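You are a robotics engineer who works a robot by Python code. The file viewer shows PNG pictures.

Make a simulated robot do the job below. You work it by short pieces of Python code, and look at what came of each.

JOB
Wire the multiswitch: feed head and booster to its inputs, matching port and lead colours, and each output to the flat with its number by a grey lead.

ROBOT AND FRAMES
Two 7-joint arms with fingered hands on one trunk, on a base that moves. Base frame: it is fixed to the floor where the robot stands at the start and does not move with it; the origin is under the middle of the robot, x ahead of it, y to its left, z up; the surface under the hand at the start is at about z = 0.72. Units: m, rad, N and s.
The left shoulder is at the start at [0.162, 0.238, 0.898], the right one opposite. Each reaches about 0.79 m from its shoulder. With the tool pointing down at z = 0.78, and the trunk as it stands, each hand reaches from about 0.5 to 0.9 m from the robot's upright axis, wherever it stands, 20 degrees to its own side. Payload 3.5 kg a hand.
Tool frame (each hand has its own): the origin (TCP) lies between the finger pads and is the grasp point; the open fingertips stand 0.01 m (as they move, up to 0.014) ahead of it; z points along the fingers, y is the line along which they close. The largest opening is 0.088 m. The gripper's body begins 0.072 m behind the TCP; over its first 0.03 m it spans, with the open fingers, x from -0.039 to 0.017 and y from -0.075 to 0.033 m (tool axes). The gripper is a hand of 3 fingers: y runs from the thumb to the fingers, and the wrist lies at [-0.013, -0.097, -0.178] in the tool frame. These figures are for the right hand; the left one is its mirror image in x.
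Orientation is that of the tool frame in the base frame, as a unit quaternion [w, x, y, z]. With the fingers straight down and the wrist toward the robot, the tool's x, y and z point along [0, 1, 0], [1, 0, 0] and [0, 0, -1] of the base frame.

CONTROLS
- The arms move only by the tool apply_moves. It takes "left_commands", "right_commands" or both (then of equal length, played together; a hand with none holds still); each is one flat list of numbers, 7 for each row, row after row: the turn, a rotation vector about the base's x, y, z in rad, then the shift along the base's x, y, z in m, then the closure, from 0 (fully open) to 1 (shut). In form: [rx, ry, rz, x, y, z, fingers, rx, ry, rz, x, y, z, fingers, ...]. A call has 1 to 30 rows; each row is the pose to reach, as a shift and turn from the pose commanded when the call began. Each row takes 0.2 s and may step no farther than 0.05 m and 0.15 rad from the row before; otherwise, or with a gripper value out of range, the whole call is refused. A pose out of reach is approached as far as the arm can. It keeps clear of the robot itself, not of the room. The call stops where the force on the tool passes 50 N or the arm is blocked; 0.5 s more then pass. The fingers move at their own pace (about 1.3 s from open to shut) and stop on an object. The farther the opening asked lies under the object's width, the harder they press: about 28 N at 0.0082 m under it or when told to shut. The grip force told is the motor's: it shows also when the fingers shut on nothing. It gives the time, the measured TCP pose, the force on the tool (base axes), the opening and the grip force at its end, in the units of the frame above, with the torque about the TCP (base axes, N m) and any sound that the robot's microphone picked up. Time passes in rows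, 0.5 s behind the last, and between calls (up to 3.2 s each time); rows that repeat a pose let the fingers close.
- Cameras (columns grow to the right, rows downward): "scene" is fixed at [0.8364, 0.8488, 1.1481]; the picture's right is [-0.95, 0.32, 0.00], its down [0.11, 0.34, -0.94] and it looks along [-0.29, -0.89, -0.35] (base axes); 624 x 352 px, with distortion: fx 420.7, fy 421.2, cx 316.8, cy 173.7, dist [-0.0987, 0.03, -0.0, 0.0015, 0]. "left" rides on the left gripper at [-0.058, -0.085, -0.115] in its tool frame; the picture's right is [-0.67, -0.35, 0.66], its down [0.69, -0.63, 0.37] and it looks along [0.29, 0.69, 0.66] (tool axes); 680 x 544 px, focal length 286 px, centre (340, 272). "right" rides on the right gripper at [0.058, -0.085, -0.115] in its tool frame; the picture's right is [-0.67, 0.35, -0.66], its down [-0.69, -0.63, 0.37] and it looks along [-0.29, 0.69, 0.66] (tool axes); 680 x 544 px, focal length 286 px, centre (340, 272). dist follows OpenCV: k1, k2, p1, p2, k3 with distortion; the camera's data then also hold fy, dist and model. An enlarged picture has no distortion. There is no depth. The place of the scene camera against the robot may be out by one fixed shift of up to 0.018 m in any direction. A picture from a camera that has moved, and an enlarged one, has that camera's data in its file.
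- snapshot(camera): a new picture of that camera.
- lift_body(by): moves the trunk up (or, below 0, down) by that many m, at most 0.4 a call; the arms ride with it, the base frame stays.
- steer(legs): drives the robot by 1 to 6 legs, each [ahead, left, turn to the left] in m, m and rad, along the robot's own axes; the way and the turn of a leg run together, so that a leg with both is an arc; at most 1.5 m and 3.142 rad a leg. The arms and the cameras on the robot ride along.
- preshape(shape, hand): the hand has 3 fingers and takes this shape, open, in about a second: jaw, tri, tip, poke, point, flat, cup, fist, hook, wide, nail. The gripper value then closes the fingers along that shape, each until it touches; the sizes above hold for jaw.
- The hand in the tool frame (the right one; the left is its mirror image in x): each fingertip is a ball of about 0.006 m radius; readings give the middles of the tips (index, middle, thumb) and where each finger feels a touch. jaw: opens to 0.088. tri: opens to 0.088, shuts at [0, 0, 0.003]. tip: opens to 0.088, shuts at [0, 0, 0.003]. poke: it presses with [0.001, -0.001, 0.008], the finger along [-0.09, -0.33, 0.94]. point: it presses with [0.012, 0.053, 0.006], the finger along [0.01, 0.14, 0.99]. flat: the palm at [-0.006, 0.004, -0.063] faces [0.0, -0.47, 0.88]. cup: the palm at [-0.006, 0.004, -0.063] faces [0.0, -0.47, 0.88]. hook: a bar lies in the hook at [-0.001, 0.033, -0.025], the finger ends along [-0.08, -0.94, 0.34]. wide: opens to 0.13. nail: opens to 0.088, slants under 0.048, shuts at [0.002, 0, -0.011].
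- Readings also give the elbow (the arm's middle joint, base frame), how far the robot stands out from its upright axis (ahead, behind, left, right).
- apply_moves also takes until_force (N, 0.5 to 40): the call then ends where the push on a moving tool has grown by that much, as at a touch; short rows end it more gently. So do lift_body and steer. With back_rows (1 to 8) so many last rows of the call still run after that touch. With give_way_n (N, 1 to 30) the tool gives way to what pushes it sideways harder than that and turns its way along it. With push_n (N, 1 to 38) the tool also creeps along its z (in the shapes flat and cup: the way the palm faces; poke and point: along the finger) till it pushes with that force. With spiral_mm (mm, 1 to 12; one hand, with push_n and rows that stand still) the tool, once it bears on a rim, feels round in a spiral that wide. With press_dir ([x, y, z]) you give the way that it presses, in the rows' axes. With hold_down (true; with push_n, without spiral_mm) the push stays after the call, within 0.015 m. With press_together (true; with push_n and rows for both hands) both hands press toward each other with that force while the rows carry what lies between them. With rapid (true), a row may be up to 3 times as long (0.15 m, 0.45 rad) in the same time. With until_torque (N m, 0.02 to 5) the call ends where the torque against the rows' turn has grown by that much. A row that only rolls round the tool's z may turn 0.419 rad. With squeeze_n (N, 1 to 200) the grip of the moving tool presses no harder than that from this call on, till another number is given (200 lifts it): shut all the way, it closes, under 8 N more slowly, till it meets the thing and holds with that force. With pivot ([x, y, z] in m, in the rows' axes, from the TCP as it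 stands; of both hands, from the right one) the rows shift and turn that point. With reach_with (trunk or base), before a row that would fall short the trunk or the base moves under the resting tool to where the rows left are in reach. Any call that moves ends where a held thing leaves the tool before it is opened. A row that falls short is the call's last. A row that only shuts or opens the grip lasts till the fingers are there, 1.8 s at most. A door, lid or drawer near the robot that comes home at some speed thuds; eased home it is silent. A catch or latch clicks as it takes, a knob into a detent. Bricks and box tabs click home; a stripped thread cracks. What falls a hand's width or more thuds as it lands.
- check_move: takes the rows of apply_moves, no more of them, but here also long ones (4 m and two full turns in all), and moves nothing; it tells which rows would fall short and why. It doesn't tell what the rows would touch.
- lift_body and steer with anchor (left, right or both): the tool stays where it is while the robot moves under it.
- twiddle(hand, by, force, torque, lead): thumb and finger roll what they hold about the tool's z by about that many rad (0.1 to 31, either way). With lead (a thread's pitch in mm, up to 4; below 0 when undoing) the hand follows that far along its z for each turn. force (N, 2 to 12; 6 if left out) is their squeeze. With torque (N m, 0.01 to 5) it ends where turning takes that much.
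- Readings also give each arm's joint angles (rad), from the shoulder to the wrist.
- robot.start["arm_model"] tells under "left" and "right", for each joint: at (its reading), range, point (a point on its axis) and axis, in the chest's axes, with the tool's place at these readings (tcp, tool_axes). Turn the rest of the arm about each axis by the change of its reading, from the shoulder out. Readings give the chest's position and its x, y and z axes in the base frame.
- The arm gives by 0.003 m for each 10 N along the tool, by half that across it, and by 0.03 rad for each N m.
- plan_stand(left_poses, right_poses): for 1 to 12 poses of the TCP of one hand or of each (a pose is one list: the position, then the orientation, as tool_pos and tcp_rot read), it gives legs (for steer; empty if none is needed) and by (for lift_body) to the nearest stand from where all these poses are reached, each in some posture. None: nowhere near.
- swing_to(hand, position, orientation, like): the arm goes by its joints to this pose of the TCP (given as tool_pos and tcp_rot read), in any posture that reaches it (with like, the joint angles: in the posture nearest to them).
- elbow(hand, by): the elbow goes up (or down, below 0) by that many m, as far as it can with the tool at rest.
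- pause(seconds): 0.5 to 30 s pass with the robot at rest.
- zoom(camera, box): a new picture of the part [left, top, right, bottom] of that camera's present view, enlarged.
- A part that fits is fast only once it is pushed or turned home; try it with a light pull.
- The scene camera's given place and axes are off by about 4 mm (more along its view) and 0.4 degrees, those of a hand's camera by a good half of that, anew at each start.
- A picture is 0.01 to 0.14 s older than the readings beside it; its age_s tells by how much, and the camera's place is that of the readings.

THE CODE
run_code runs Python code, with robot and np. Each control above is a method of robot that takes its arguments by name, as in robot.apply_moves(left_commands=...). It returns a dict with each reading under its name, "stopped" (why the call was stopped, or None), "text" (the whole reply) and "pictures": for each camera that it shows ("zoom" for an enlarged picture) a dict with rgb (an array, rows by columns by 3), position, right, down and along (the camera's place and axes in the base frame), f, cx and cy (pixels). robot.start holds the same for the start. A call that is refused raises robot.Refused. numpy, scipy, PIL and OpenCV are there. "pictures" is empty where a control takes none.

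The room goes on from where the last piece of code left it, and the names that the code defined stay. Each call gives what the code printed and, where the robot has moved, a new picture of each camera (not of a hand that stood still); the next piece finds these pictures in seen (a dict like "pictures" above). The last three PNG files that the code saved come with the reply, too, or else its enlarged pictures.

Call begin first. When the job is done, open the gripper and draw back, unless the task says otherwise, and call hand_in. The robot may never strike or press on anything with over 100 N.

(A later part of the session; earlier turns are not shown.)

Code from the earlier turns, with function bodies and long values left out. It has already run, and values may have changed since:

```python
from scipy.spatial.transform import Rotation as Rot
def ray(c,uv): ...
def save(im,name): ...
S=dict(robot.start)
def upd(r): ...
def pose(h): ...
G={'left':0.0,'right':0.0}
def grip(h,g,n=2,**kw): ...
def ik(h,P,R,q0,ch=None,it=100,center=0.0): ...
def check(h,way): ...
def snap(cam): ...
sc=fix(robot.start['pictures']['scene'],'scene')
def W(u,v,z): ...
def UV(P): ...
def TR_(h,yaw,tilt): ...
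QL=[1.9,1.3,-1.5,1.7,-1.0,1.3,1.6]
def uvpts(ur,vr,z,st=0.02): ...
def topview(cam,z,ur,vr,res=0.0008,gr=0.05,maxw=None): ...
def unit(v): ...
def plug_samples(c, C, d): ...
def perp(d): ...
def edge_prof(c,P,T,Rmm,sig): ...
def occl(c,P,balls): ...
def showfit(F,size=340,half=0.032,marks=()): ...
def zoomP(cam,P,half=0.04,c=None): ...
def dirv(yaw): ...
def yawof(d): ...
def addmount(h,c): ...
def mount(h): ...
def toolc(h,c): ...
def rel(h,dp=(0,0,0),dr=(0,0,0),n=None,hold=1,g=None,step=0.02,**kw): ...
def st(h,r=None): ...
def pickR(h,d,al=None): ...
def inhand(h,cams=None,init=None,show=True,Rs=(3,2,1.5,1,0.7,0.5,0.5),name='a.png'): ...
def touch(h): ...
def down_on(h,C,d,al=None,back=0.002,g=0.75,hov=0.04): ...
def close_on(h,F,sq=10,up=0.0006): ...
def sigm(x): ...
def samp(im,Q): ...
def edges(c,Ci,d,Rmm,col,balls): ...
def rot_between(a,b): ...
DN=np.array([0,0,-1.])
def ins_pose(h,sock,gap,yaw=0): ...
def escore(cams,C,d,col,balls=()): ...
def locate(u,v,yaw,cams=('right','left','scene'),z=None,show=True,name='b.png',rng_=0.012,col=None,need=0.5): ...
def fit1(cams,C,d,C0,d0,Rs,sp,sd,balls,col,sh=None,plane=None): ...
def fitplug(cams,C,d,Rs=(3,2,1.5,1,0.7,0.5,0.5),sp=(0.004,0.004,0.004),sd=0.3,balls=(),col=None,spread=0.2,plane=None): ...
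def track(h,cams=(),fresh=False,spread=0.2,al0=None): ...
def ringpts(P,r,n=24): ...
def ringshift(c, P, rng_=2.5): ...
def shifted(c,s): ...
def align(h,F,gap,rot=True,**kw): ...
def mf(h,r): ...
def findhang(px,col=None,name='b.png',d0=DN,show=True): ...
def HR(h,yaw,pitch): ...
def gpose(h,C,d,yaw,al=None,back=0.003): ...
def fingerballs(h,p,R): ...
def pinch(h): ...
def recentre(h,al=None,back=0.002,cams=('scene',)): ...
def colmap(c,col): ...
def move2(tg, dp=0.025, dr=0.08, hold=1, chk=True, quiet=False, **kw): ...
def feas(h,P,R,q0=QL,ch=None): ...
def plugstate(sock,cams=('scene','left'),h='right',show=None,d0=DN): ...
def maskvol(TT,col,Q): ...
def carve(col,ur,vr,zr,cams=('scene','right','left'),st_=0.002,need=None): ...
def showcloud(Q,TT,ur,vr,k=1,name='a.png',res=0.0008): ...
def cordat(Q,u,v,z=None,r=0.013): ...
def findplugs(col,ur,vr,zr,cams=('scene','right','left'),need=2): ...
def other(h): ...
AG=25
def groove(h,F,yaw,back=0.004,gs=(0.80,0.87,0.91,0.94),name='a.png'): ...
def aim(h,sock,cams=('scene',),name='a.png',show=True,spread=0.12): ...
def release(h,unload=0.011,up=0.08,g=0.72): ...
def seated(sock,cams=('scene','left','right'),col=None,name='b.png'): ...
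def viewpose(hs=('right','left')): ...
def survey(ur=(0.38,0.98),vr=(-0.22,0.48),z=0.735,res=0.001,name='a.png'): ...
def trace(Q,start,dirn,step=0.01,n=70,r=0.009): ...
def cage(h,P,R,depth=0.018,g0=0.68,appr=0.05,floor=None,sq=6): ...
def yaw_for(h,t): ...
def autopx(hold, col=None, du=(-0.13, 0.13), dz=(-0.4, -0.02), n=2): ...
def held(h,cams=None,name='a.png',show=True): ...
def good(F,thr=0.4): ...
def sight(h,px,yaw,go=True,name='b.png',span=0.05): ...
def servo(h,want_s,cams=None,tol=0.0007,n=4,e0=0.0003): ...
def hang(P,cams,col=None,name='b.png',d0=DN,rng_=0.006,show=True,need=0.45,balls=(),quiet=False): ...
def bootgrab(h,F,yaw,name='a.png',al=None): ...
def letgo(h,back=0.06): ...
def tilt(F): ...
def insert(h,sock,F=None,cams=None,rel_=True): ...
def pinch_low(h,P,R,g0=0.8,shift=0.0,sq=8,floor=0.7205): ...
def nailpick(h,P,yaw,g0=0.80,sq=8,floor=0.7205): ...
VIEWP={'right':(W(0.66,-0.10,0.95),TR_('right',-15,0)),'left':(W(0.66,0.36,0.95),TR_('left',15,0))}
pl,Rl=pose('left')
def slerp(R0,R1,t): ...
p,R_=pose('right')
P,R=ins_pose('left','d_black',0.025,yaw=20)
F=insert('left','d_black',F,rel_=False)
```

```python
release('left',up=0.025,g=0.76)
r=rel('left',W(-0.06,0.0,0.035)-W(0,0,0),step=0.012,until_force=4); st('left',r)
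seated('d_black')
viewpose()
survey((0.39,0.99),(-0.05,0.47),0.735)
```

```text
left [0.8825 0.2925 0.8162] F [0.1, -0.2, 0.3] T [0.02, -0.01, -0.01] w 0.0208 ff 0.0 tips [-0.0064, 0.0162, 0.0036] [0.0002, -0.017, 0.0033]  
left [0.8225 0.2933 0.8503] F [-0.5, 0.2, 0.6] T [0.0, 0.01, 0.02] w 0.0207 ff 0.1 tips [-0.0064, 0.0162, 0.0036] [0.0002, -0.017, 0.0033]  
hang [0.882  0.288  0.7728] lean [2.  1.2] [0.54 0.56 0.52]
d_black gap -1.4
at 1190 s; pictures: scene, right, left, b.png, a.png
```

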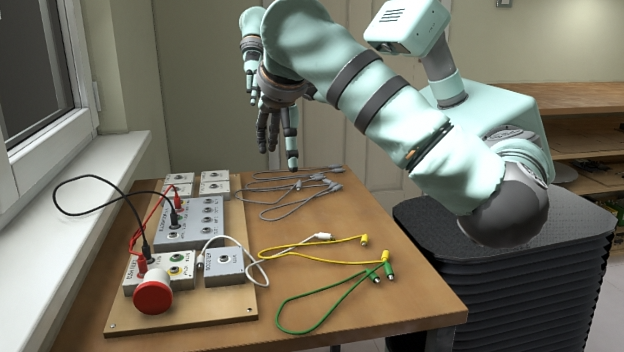

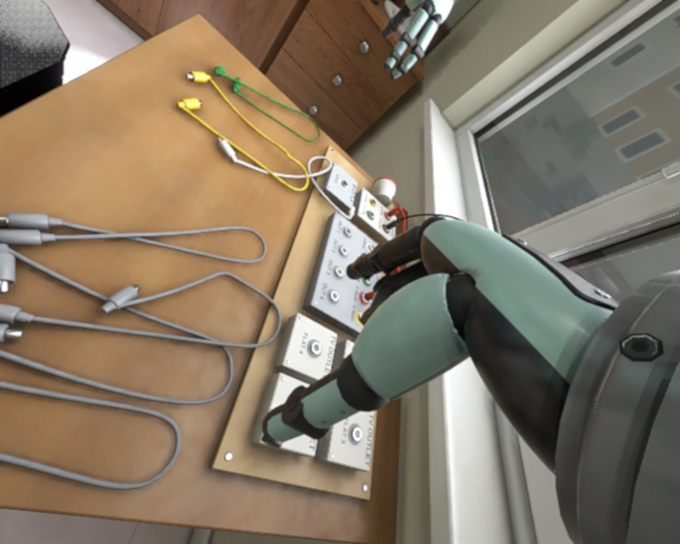

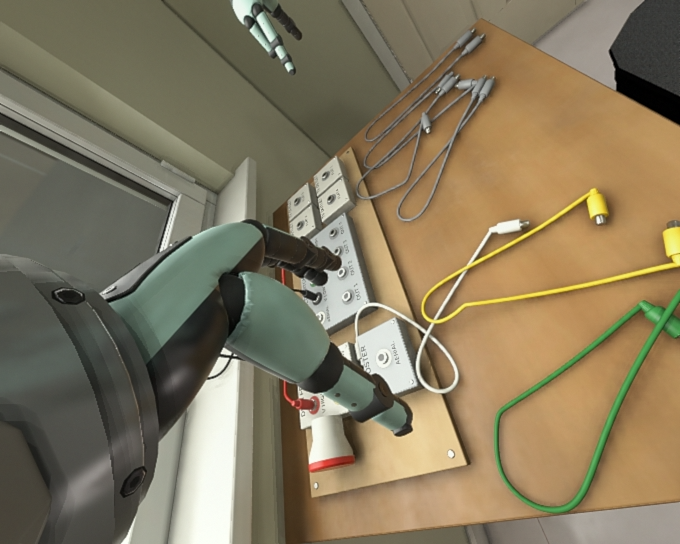

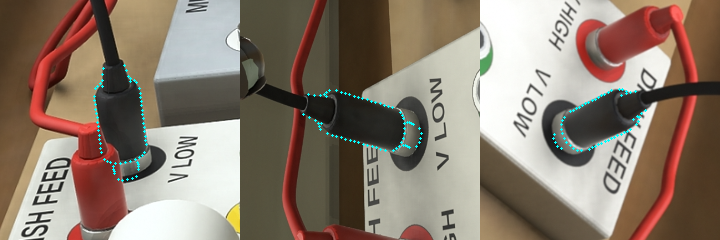

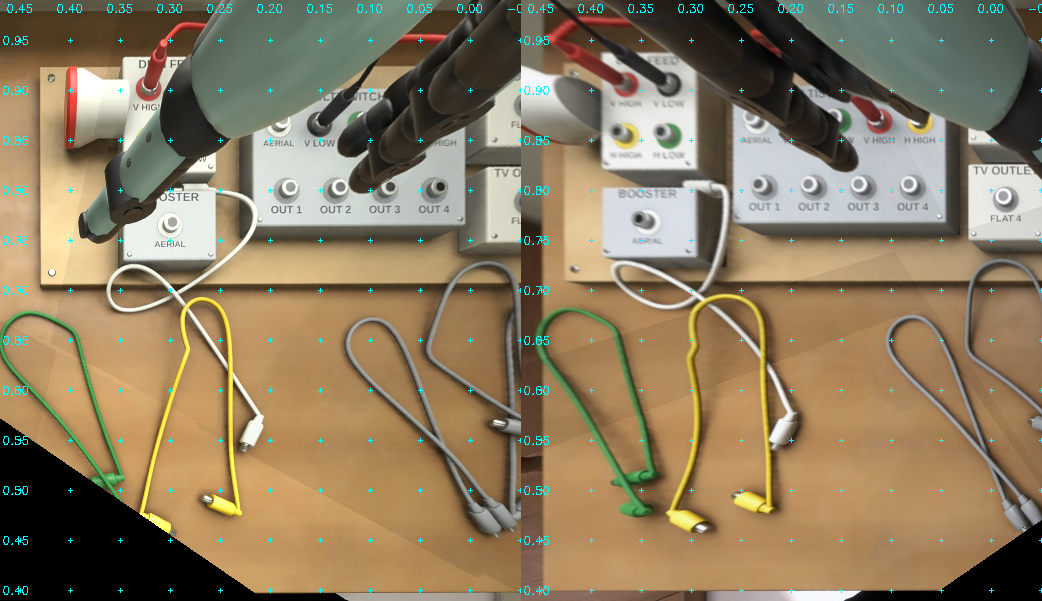

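```python
COL='green'
ur,vr=(0.46,0.70),(0.33,0.48)
Q,TT=carve('green',ur,vr,(0.721,0.76),st_=0.0015)
for u,v in [(0.54,0.355),(0.58,0.365),(0.62,0.378),(0.64,0.385),(0.66,0.395),(0.56,0.41),(0.60,0.44)]: cordat(Q,u,v,0.725,r=0.011)
P,t=cordat(Q,0.635,0.383,0.725,r=0.013); yw=yaw_for('right',t); print(yw)
print(ik('right',np.array([P[0],P[1],0.716]),TR_('right',yw,0),QL))
print(ik('right',np.array([P[0],P[1],0.80]),TR_('right',yw,0),QL))
save(zoomP('left',W(0.58,0.38,0.725),0.12)['rgb'],'a.png')
```

```text
cord [0.5391 0.357  0.7266] [ 0.93  0.34 -0.13] 205
cord [0.5776 0.3703 0.7236] [ 0.95  0.31 -0.01] 196
cord [0.6167 0.3823 0.7237] [0.96 0.28 0.  ] 207
cord [0.6379 0.3878 0.7236] [0.97 0.26 0.  ] 200
cord [0.659  0.3952 0.7235] [ 0.86  0.52 -0.03] 214
cord [0.5645 0.4059 0.7317] [ 0.78  0.62 -0.12] 218
cord [0.6007 0.4383 0.7264] [ 0.74  0.67 -0.08] 230
cord [0.6333 0.3866 0.7237] [ 0.97  0.25 -0.  ] 242
14.360493426465126
(array([ 2.1961,  0.0625, -1.556 ,  0.7893, -1.1619,  1.0954,  2.0069]), np.float64(1.4044038337930195e-05))
(array([ 2.3413,  0.0995, -1.5127,  0.7651, -1.1382,  1.2402,  1.9992]), np.float64(1.82197031000525e-05))
at 1192 s; pictures: a.png
```

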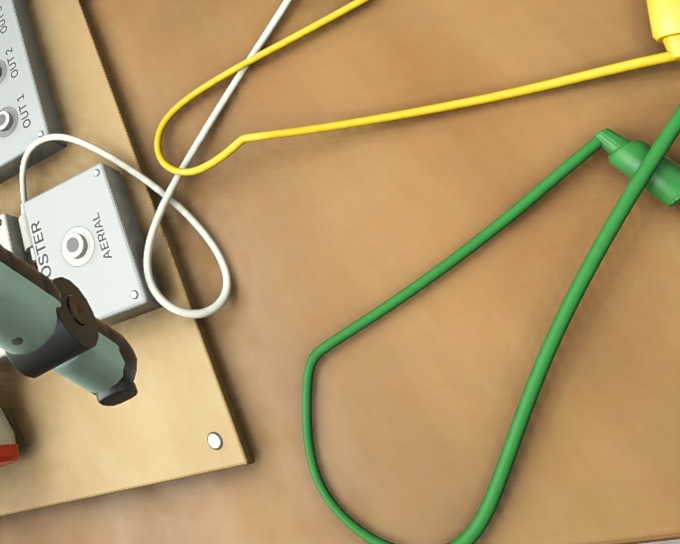

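```python
move2({'left':[(W(0.60,0.60,0.98),TR_('left',15,0))]},dp=0.04)
print(check('right',[(np.array([P[0],P[1],0.86]),TR_('right',yw,0)),(np.array([P[0],P[1],0.712]),TR_('right',yw,0))]))
```

```text
left [0.5994 0.601  0.9779] err 0.0024 0.4 F [0.0, 0.1, 0.1] q [ 1.79  1.8  -0.73  1.18 -1.83  2.52  1.06]
right hand would fall short: row 5, 6 (row 5: the arm would meet the robot's body; short by 0.02 m and 0.017 rad; another posture of the arm reaches the last pose; with reach_with the robot looks for a place from which the rows are in reach)
right fingertips at the last pose, as now bent (base frame): [[0.665, 0.363, 0.709], [0.679, 0.313, 0.751], [0.679, 0.266, 0.71]]
at 1197 s; pictures: scene, left
```

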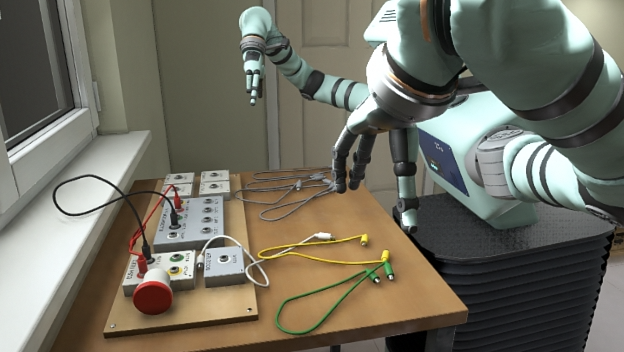

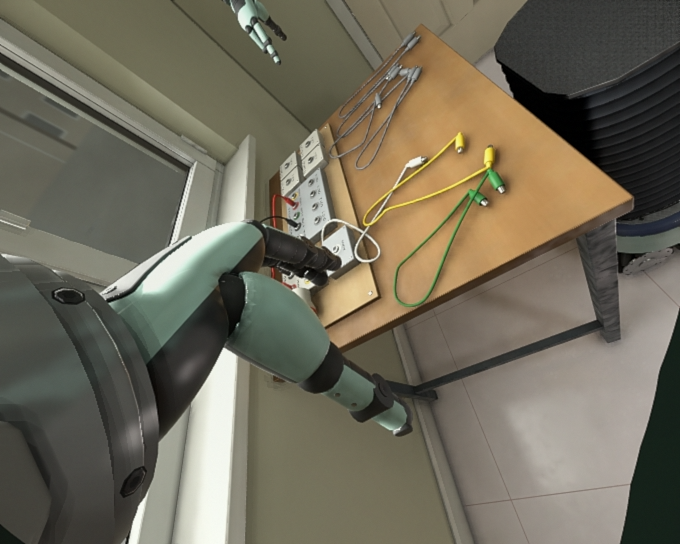

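```python
Rg=TR_('right',yw,0)
move2({'right':[(W(0.64,0.28,0.85),Rg)]},dp=0.04)
print(S['right_elbow'], UV(np.array(S['right_elbow'])))
print(check('right',[(np.array([P[0],P[1],0.79]),Rg),(np.array([P[0],P[1],0.712]),Rg)]))
```

```text
right [0.6399 0.2806 0.8507] err 0.0009 0.4 F [-0.1, -0.8, 0.2] q [ 1.98  0.35 -0.8   1.25 -2.03  1.75  2.1 ]
[0.5541, -0.1099, 0.9137] [ 0.5627 -0.0494  0.9137]
every row is in reach
right fingertips at the last pose, as now bent (base frame): [[0.665, 0.363, 0.709], [0.68, 0.313, 0.751], [0.679, 0.265, 0.71]]
at 1201 s; pictures: scene, right
```

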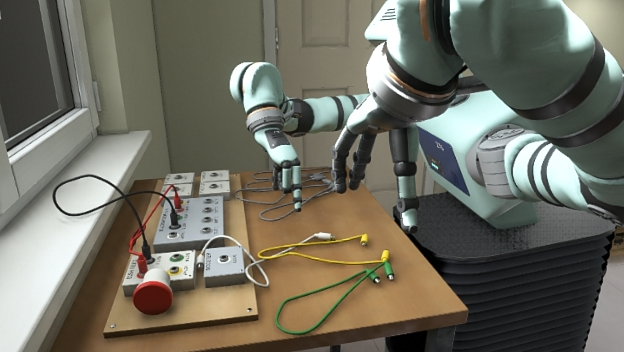

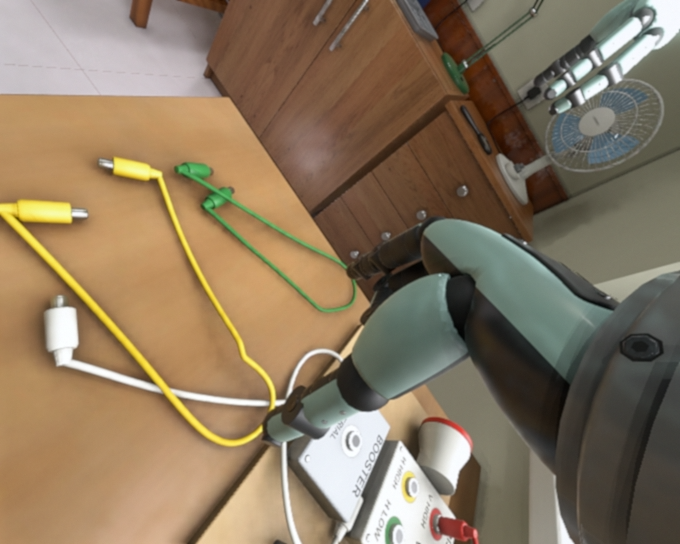

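```python
P,t=cordat(Q,0.642,0.389,0.725,r=0.011)
nailpick('right',P,14)
rel('right',[0,0,0.04],step=0.008)
save(zoomP('scene',W(0.6,0.38,0.75),0.13)['rgb'],'a.png')
```

```text
cord [0.6414 0.3888 0.7236] [0.97 0.25 0.01] 203
down [0.6443 0.3906 0.715 ] True
right [0.6425 0.3891 0.7301] F [-1.1, -0.5, -0.7] T [0.04, -0.05, -0.01] w 0.0 ff 8.4 tips [0.0068, 0.0027, -0.0098] [0.004, -0.0084, -0.0106]
at 1216 s; pictures: scene, right, a.png
```

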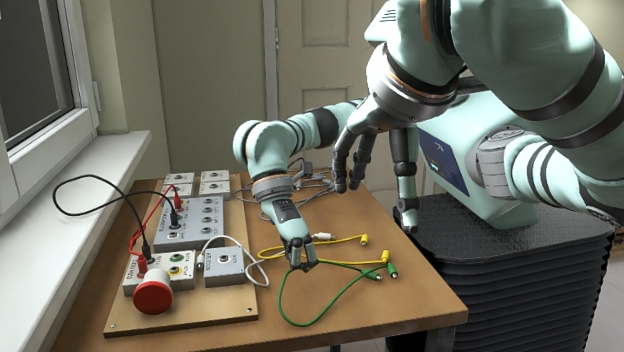

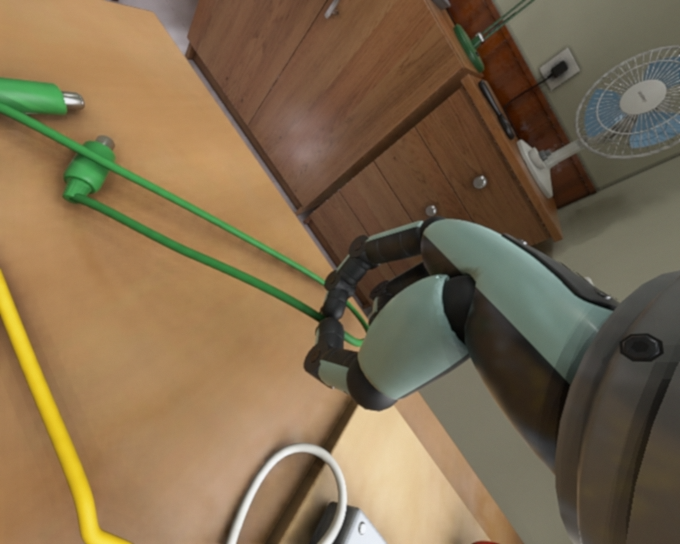

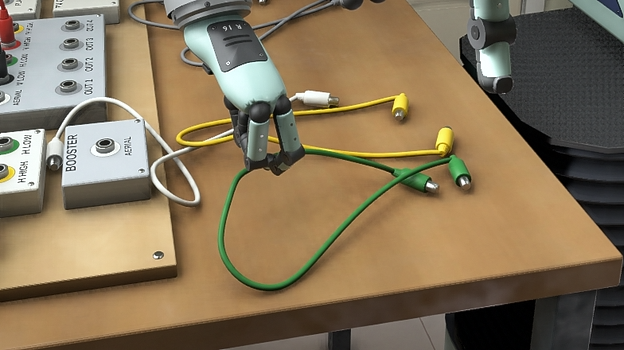

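```python
move2({'right':[(W(0.63,0.37,0.86),HR('right',14,15)),(W(0.61,0.35,0.98),HR('right',14,35)),(W(0.61,0.30,1.09),HR('right',14,42)),(W(0.68,0.11,1.11),HR('right',25,42))]},dp=0.011,dr=0.06)
move2({'left':[VIEWP['left']]},dp=0.04,quiet=True)
upd(robot.pause(seconds=2))
o=autopx('right',dz=(-0.38,-0.2),n=1)
save(zoomP('left',W(0.66,0.1,0.88),0.2)['rgb'],'a.png')
F=sight('left',o[0][0],-20,go=False)
```

```text
right [0.6803 0.1113 1.1096] err 0.0014 0.3 F [-0.2, 0.2, -0.7] q [ 2.19  0.67 -0.48  0.78 -1.43  2.08  1.59]
[([254.0, 194.0], 1.0)]
hang [0.6935 0.1185 0.7907] lean [ -0.5 -10.1] [0.76]
hang [0.6894 0.1214 0.7944] lean [-1.2  2.7] [0.71 0.65]
at 1234 s; pictures: scene, right, left, a.png, b.png
```

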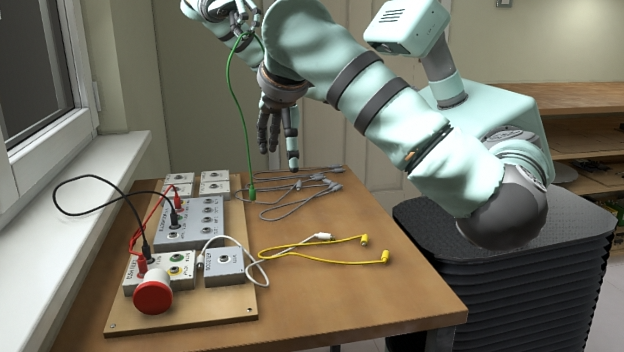

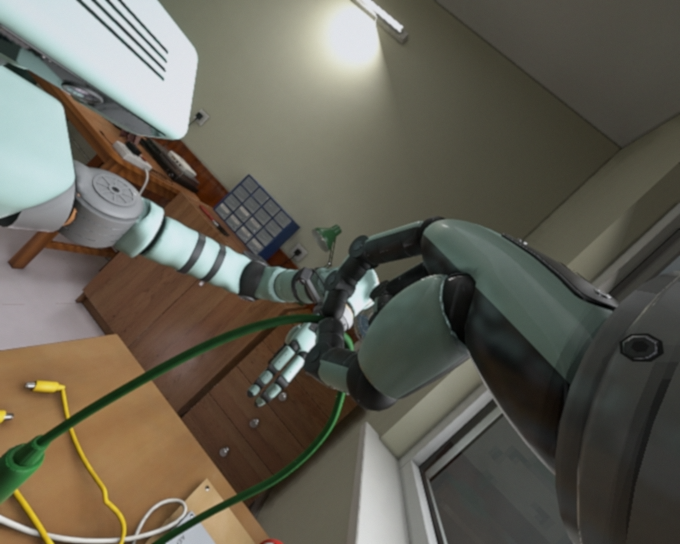

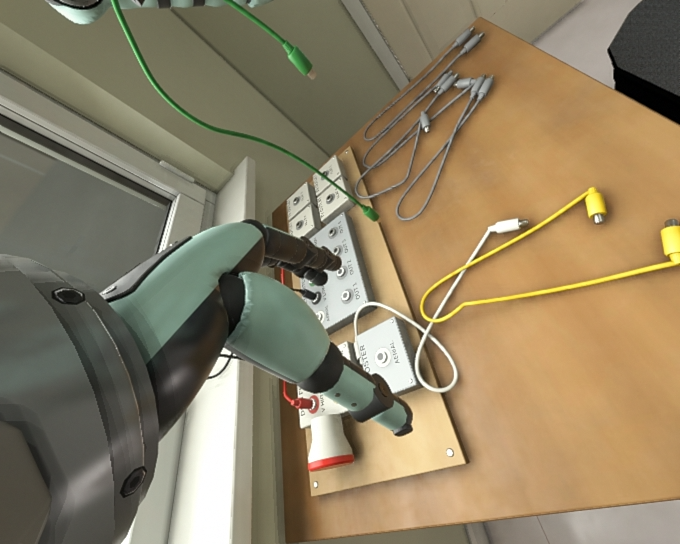

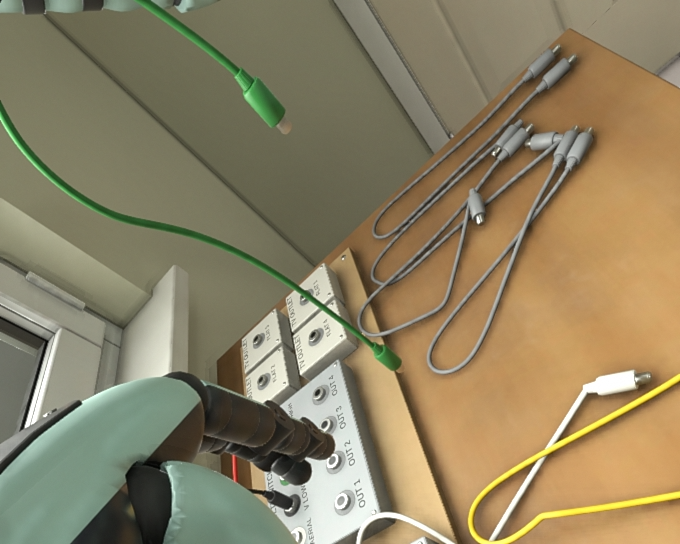

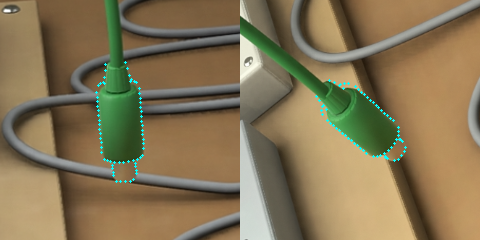

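```python
F=sight('left',o[0][0],-20)
F=bootgrab('left',F,-20)
```

```text
hang [0.6941 0.1039 0.7898] lean [-0.   4.6] [0.71]
hang [0.693  0.1163 0.7917] lean [-0.6  2.1] [0.71 0.34]
Traceback (most recent call last):
  File "code131", line 1, in <module>
    F=sight('left',o[0][0],-20)
  File "code83", line 11, in sight
    F=hang(P,('scene',h,other(h)),rng_=0.003,d0=F['d'],balls=balls,name=name,need=0.3); assert good(F),'only one view fits'
                                                                                               ~~~~^^^
AssertionError: only one view fits
at 1241 s; pictures: scene, left, b.png
```

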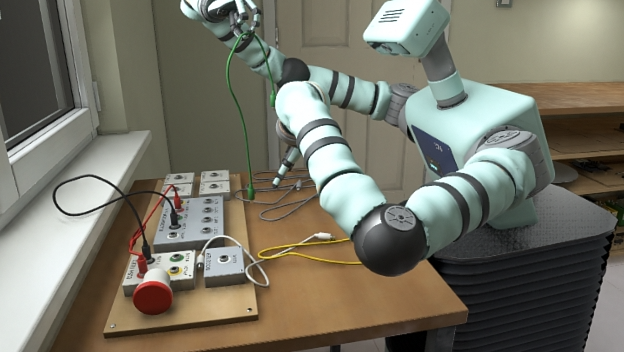

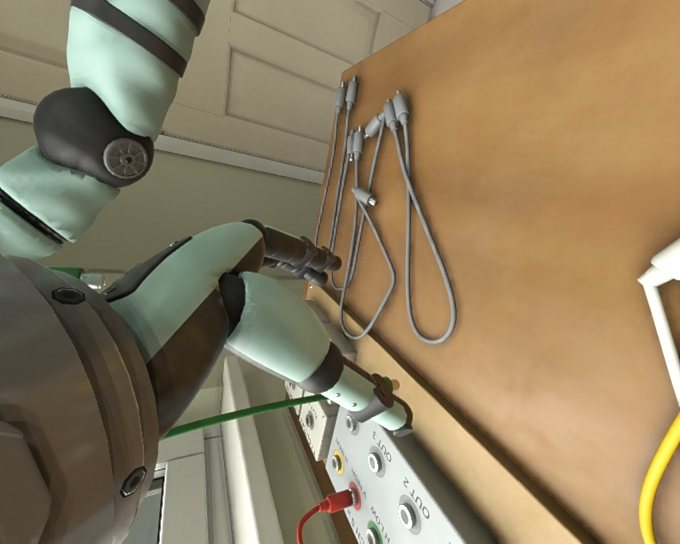

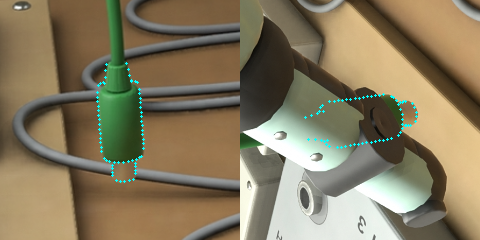

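```python
def sight(h,px,yaw,go=True,name='b.png',span=0.05):
    ph,Rh=pose(other(h)); n=unit(np.cross(Rh[:,0],[0,0,1.])); d=ray(sc,px); t0=((ph-sc['position'])@n)/(d@n); P=sc['position']+d*t0
    R=TR_(h,yaw,AG); fw=unit(R[:,2]*[1,1,0])
    if go:
        G[h]=0.62; move2({h:[(P-fw*0.05+[0,0,0.018],R)]},dp=0.035,dr=0.12,quiet=True,hold=3,squeeze_n=200); upd(robot.pause(seconds=1.0))
    c0=snap(h); p,Rt=toolc(h,c0); balls=fingerballs(h,p,Rt)
    F=hang(P,('scene',),show=False,need=0.2,quiet=True); d=unit(F['C']-sc['position'])
    cw=[c for c in (zoomP(h,P,0.09,c=c0),zoomP(other(h),P,0.09)) if c is not None]; ts=np.arange(-span,span,0.0015)
    s=[max(escore(cw,F['C']+d*t,dd,COL,balls) for dd in (F['d'],DN)) for t in ts]; P=F['C']+d*ts[int(np.argmax(s))]
    F=hang(P,('scene',h,other(h)),rng_=0.003,d0=DN,balls=balls,name=name,need=0.3); assert good(F),'only one view fits'
    return F
o=autopx('right',dz=(-0.38,-0.2),n=1)
F=sight('left',o[0][0],-20)
F=bootgrab('left',F,-20)
```

```text
[([251.0, 194.0], 1.0)]
hang [0.6915 0.0773 0.7751] lean [-0.1  2. ] [0.72 0.03]
Traceback (most recent call last):
  File "code132", line 13, in <module>
    F=sight('left',o[0][0],-20)
  File "code132", line 10, in sight
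    F=hang(P,('scene',h,other(h)),rng_=0.003,d0=DN,balls=balls,name=name,need=0.3); assert good(F),'only one view fits'
                                                                                           ~~~~^^^
AssertionError: only one view fits
at 1244 s; pictures: scene, left, b.png
```

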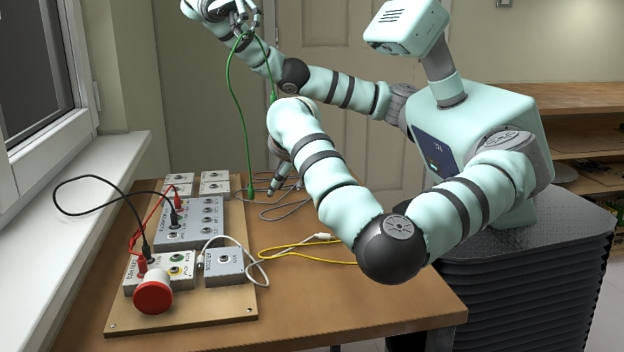

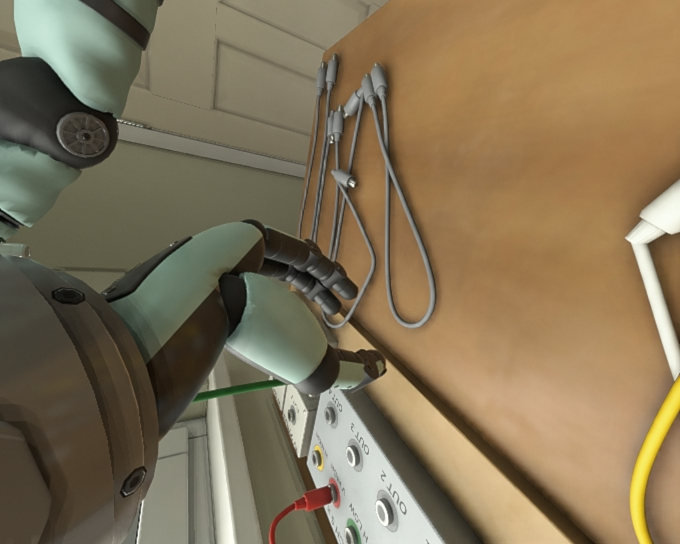

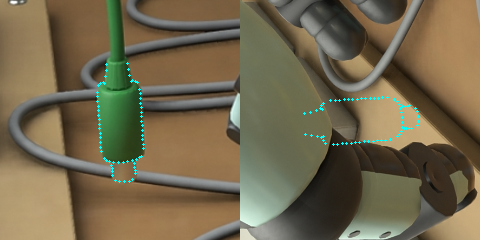

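```python
def sight(h,px,yaw,go=True,name='b.png',span=0.05):
    ph,Rh=pose(other(h)); n=unit(np.cross(Rh[:,0],[0,0,1.])); d=ray(sc,px); t0=((ph-sc['position'])@n)/(d@n); P=sc['position']+d*t0
    R=TR_(h,yaw,AG); sx=1 if h=='right' else -1
    if go:
        G[h]=0.55; move2({h:[(P-R@np.array([-sx*0.032,0.045,0.052]),R)]},dp=0.035,dr=0.12,quiet=True,hold=3,squeeze_n=200); upd(robot.pause(seconds=1.0))
    c0=snap(h); p,Rt=toolc(h,c0); balls=fingerballs(h,p,Rt)
    F=hang(P,('scene',),show=False,need=0.2,quiet=True); d=unit(F['C']-sc['position'])
    cw=[c for c in (zoomP(h,P,0.09,c=c0),zoomP(other(h),P,0.09)) if c is not None]; ts=np.arange(-span,span,0.0015)
    s=[max(escore(cw,F['C']+d*t,dd,COL,balls) for dd in (F['d'],DN)) for t in ts]; P=F['C']+d*ts[int(np.argmax(s))]
    F=hang(P,('scene',h,other(h)),rng_=0.003,d0=DN,balls=balls,name=name,need=0.3); assert good(F),'only one view fits'
    return F
F=sight('left',o[0][0],-20)
F=bootgrab('left',F,-20)
```

```text
hang [0.6934 0.1145 0.7919] lean [-0.6  0.9] [0.72 0.76]
  off [1.4 1.7 2.2] [0.78 0.63];  off [ 0.4 -0.1  0. ] [0.76 0.62];
  off [ 0.4 -0.  -0. ] [0.76 0.64];
hang [0.6983 0.1061 0.7909] lean [ 8.3 -2.3] [0.69 0.79]
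held alpha 16 side -0 boot xy [3.2 4.8] s 42.1 tips [-7.  4.  8.  7. -1. -5.] 5.9
at 1258 s; pictures: scene, left, b.png, a.png
```

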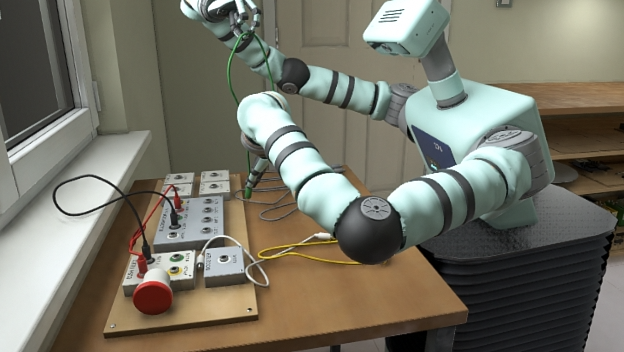

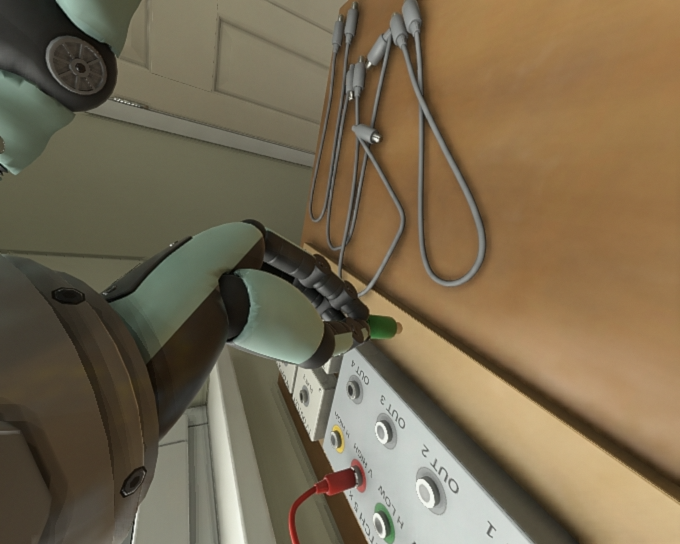

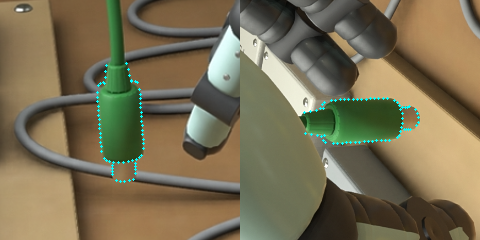

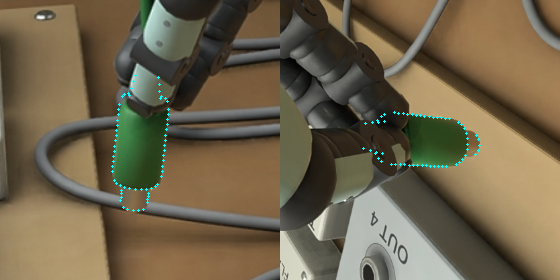

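```python
pl,Rl=pose('left')
P,R=ins_pose('left','m_green',0.028,yaw=20)
move2({'left':[(pl+[0,0.02,0.045],Rl),(W(0.78,0.14,0.86),slerp(Rl,R,0.5)),(P+[0,0,0.02],R),(P,R)],
       'right':[(W(0.70,0.02,1.07),HR('right',15,30)),(W(0.73,-0.03,1.04),HR('right',0,15)),(W(0.77,-0.04,1.00),TR_('right',-15,5)),(W(0.78,-0.04,0.98),TR_('right',-15,5))]},dp=0.015,dr=0.06)
upd(robot.pause(seconds=1))
F=aim('left','m_green',('scene','right'),spread=0.2)
```

```text
left [0.8446 0.1364 0.8349] err 0.0029 0.3 F [0.3, 0.8, -0.5] q [ 1.98  0.62 -0.88  1.07 -2.17  1.45  2.24]
right [ 0.7816 -0.0384  0.9795] err 0.0023 0.6 F [0.2, 0.7, 0.3] q [ 2.15  1.01 -0.83  1.03 -1.95  2.    1.81]
t 1264.5 tip-sock [ 0.4  2.5 30. ] lean [ 1.2 -0.1] alpha 15 side 0 [-3.2  3.4 22.5] [0.83 0.67 0.8 ] [99, 23, 19]
at 1265 s; pictures: scene, right, left, a.png
```

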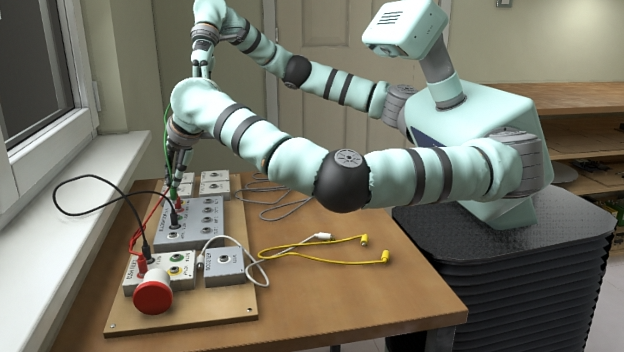

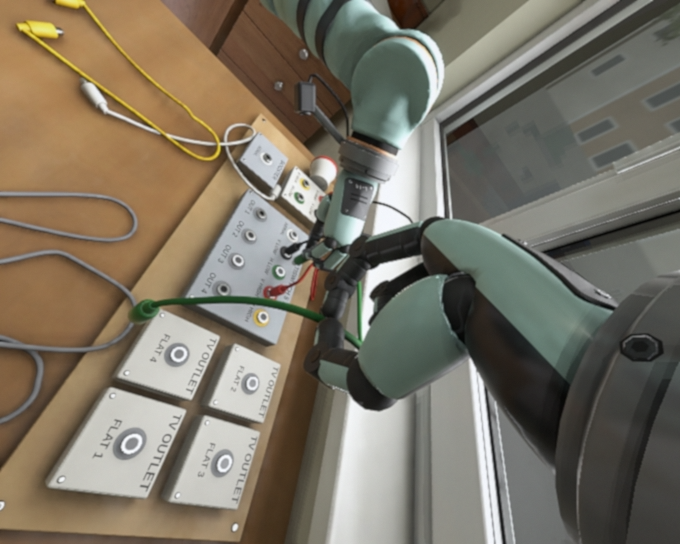

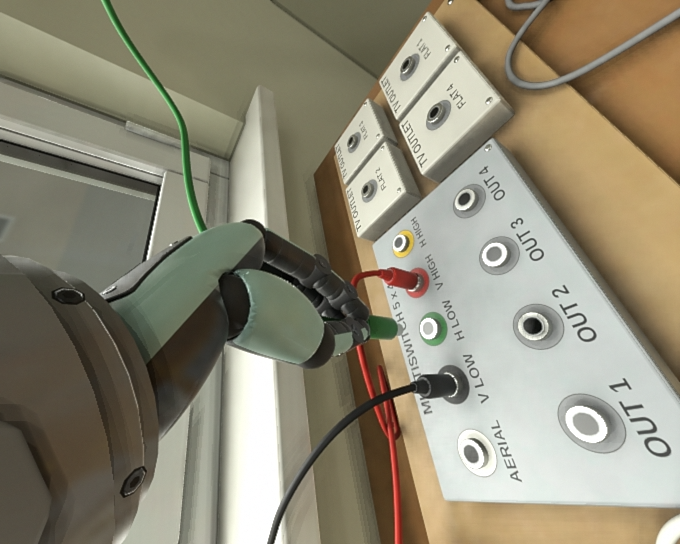

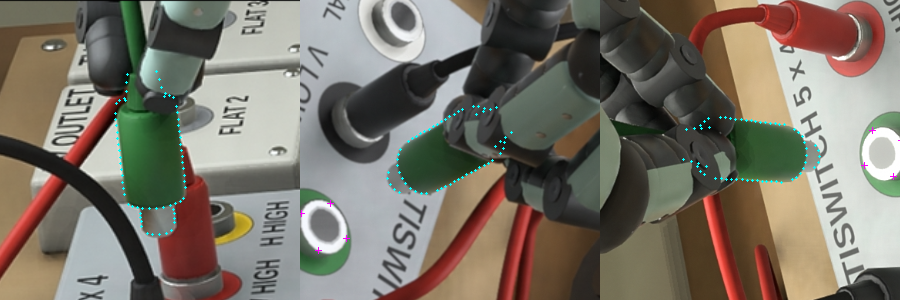

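```python
rel('right',[0,0,-0.025],step=0.01)
F=insert('left','m_green',None,rel_=False)
```

```text
t 1268.7 tip-sock [ 0.4  2.5 30. ] lean [ 1.3 -0.2] alpha 15 side 0 [-3.2  3.3 22.4] [0.82 0.7  0.76] [99, 23, 20]
t 1271.3 tip-sock [-1.   0.4  5.4] lean [1.1 0.1] alpha 15 side 0 [-3.5  2.8 21.3] [0.54 0.56 0.77] [99, 17, 15]
t 1272.2 tip-sock [-0.1 -0.3  2.4] lean [1.  0.2] alpha 15 side 0 [-3.6  2.6 21.1] [0.43 0.57 0.77] [99, 16, 16]
t 1274.7 tip-sock [ 0.1  0.1 -1.8] lean [2.  0.5] alpha 14 side -0 [-3.2  2.5 20.8] [0.37 0.57 0.75] [99, 13, 13]
t 1276.1 tip-sock [ 0.5 -0.7 -3.9] lean [3.  0.6] alpha 13 side 0 [-2.9  2.7 21.2] [0.33 0.6  0.78] [99, 10, 12]
-2.1:2 -2.6:5 -3.3:6 -4.3:9 -4.4:10 -7.1:12 -8.6:11* heard: snap -10.1:12 -10.4:17 [ 0.2  0.1 16.5]
at 1279 s; pictures: scene, right, left, c.png
```

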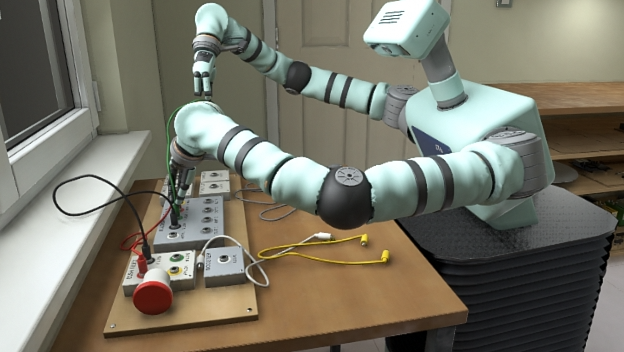

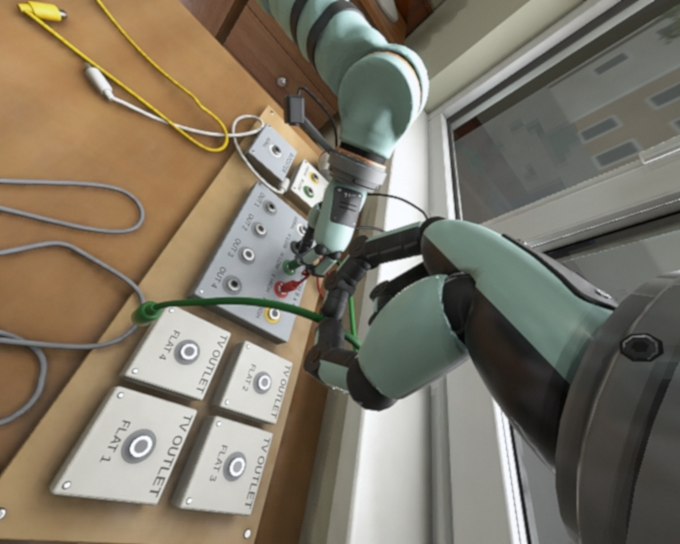

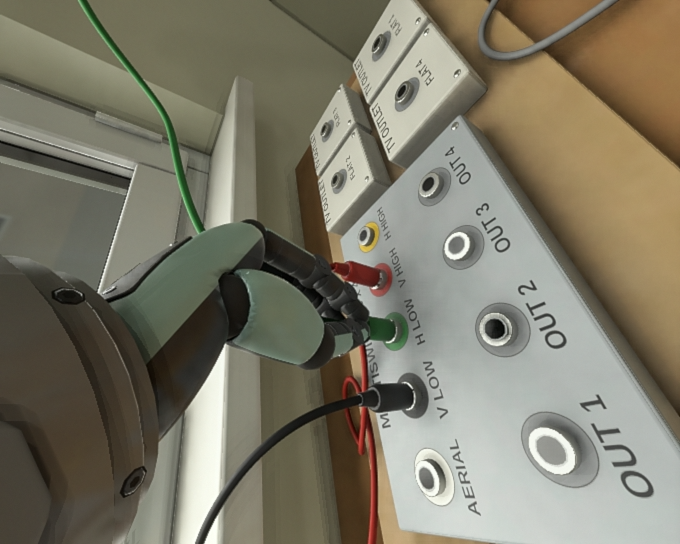

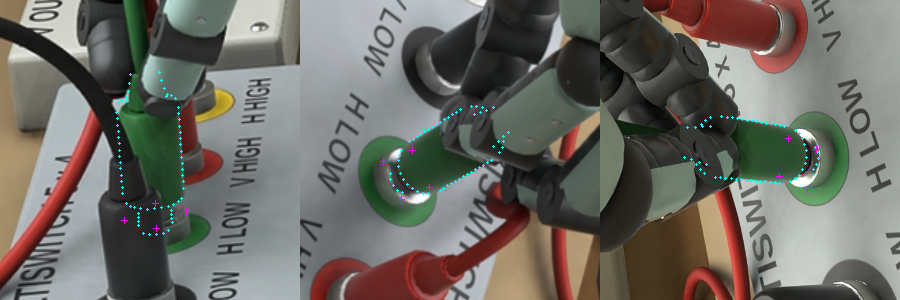

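```python
def backoff(h,sock,up=0.025,g=0.76,back=(-0.06,0,0.035)):
    release(h,up=up,g=g)
    r=rel(h,W(*back)-W(0,0,0),step=0.012,until_force=4); st(h,r); assert not r['stopped']
    return seated(sock,name='c.png')
backoff('left','m_green')
move2({'left':[(W(0.66,0.25,0.89),TR_('left',0,25))]},dp=0.03,quiet=True)
move2({'right':[(W(0.79,0.10,0.97),HR('right',-15,35))]},dp=0.015,dr=0.06)
upd(robot.pause(seconds=2))
o=autopx('right',dz=(-0.17,-0.04),n=1)
F=sight('left',o[0][0],0)
```

```text
left [0.8446 0.1328 0.8178] F [0.1, 0.3, -0.2] T [-0.03, -0.02, -0.02] w 0.0206 ff 0.0 tips [-0.0079, 0.0155, 0.0027] [0.0, -0.0179, 0.0035]  
left [0.7835 0.1319 0.8568] F [0.5, 0.5, 1.2] T [-0.01, 0.01, -0.03] w 0.0206 ff 0.1 tips [-0.0079, 0.0155, 0.0027] [0.0, -0.0179, 0.0035]  
hang [0.8479 0.1308 0.7733] lean [0.9 0.9] [0.33 0.5  0.64]
m_green gap -0.9
right [0.7905 0.0985 0.9714] err 0.0021 0.5 F [0.0, -1.3, 0.1] q [ 1.76  0.74 -0.35  1.26 -1.81  1.44  2.2 ]
[([230.0, 172.0], 0.93)]
hang [0.7343 0.0861 0.8369] lean [-0.4  1.6] [0.56 0.71 0.44]
at 1301 s; pictures: scene, right, left, c.png, b.png
```

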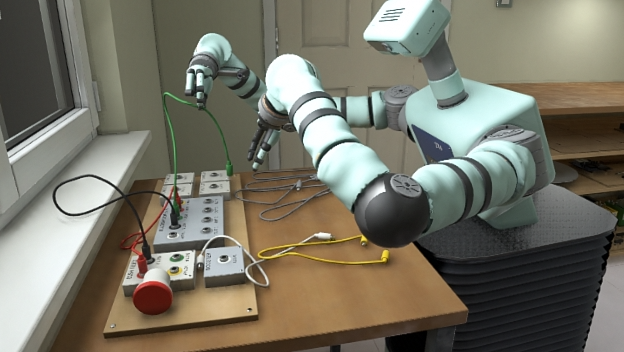

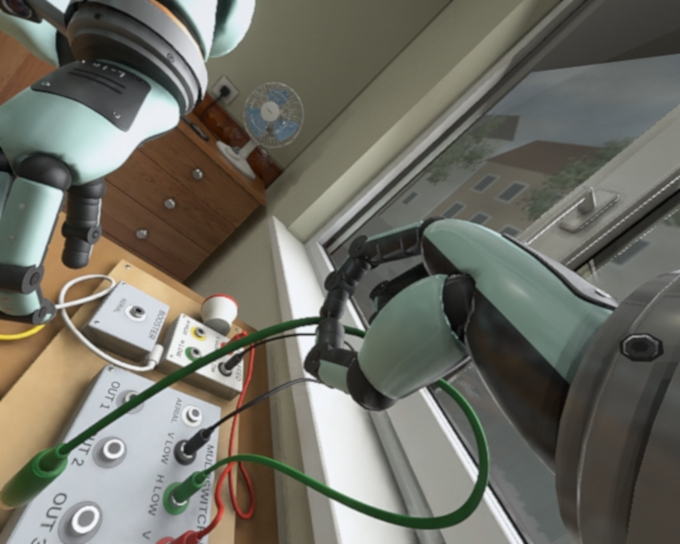

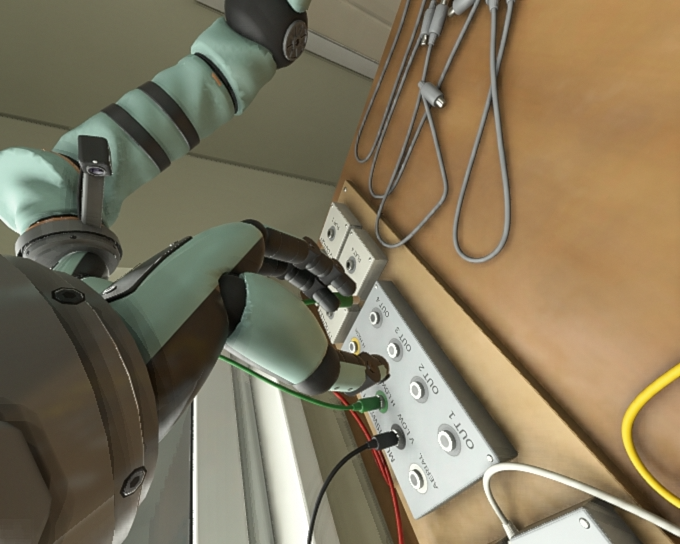

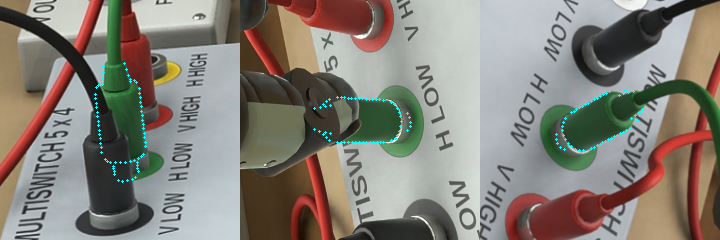

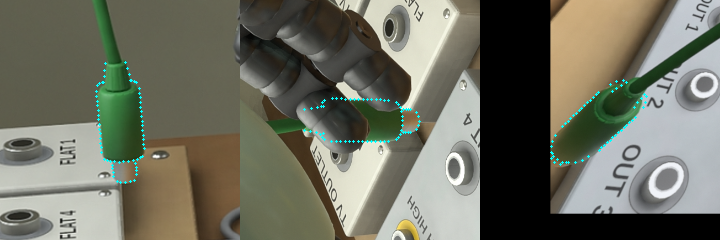

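```python
F=bootgrab('left',F,0)
```

```text
off [-0.4  2.1  0.4] [0.66 0.57 0.01];  off [-0.2  0.1  1.2] [0.68 0.57 0.01];
  off [ 2.3 -3.   4.2] [0.68 0.56 0.02];  off [-0.1  1.2 -1.2] [0.66 0.56 0.03];  off [-0.3  0.4 -0.3] [0.67 0.59 0.03];
hang [0.737  0.0849 0.8357] lean [-0.4  7.5] [0.58 0.74 0.05]
held alpha 25 side -6 boot xy [-0.7  3.7] s 39.7 tips [-7.  9.  7.  6. -1. -6.] 4.2
at 1320 s; pictures: scene, left, a.png
```

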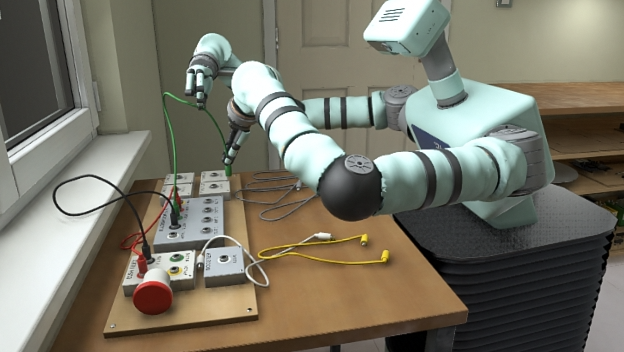

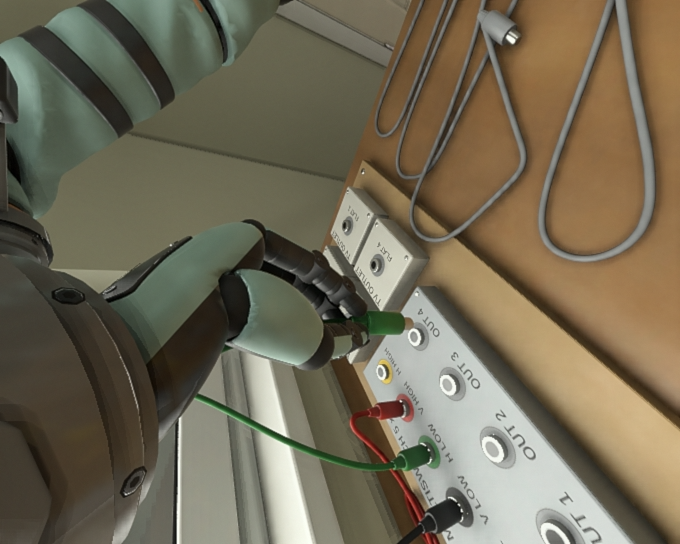

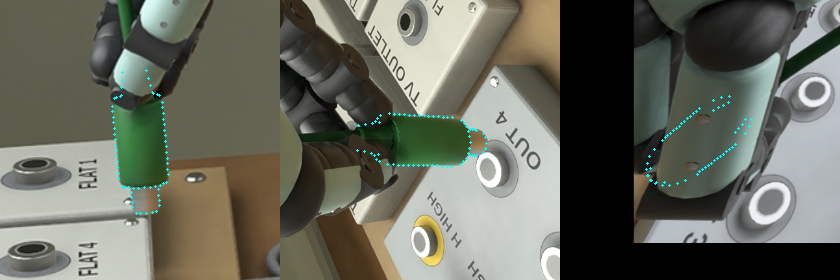

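```python
P,R=ins_pose('left','d_green',0.025,yaw=20)
pl,Rl=pose('left')
move2({'left':[(W(0.745,0.105,0.885),Rl),(W(0.77,0.19,0.89),slerp(Rl,R,0.5)),(W(0.825,0.245,0.895),R)],
       'right':[(W(0.79,0.075,0.97),HR('right',-15,40)),(W(0.82,0.125,0.96),HR('right',-20,45)),(W(0.88,0.17,0.945),HR('right',-25,45))]},dp=0.012,dr=0.06)
upd(robot.pause(seconds=0.5)); st('left')
save(zoomP('scene',W(0.86,0.2,0.87),0.16)['rgb'],'a.png')
```

```text
left [0.8253 0.2452 0.8948] err 0.0004 0.1 F [0.2, 0.0, 0.1] q [ 1.83  0.97 -0.73  1.46 -2.14  1.41  2.25]
right [0.8786 0.1727 0.9458] err 0.0031 0.4 F [1.5, 0.1, -0.2] q [ 1.82  0.48 -0.32  0.92 -1.84  1.08  2.13]
left [0.8254 0.2451 0.8948] F [-0.8, 1.5, 0.3] T [0.03, 0.0, 0.01] w 0.0041 ff 5.8 tips [-0.0078, 0.008, 0.0031] [0.0003, -0.0047, 0.0017]
at 1325 s; pictures: scene, right, left, a.png
```

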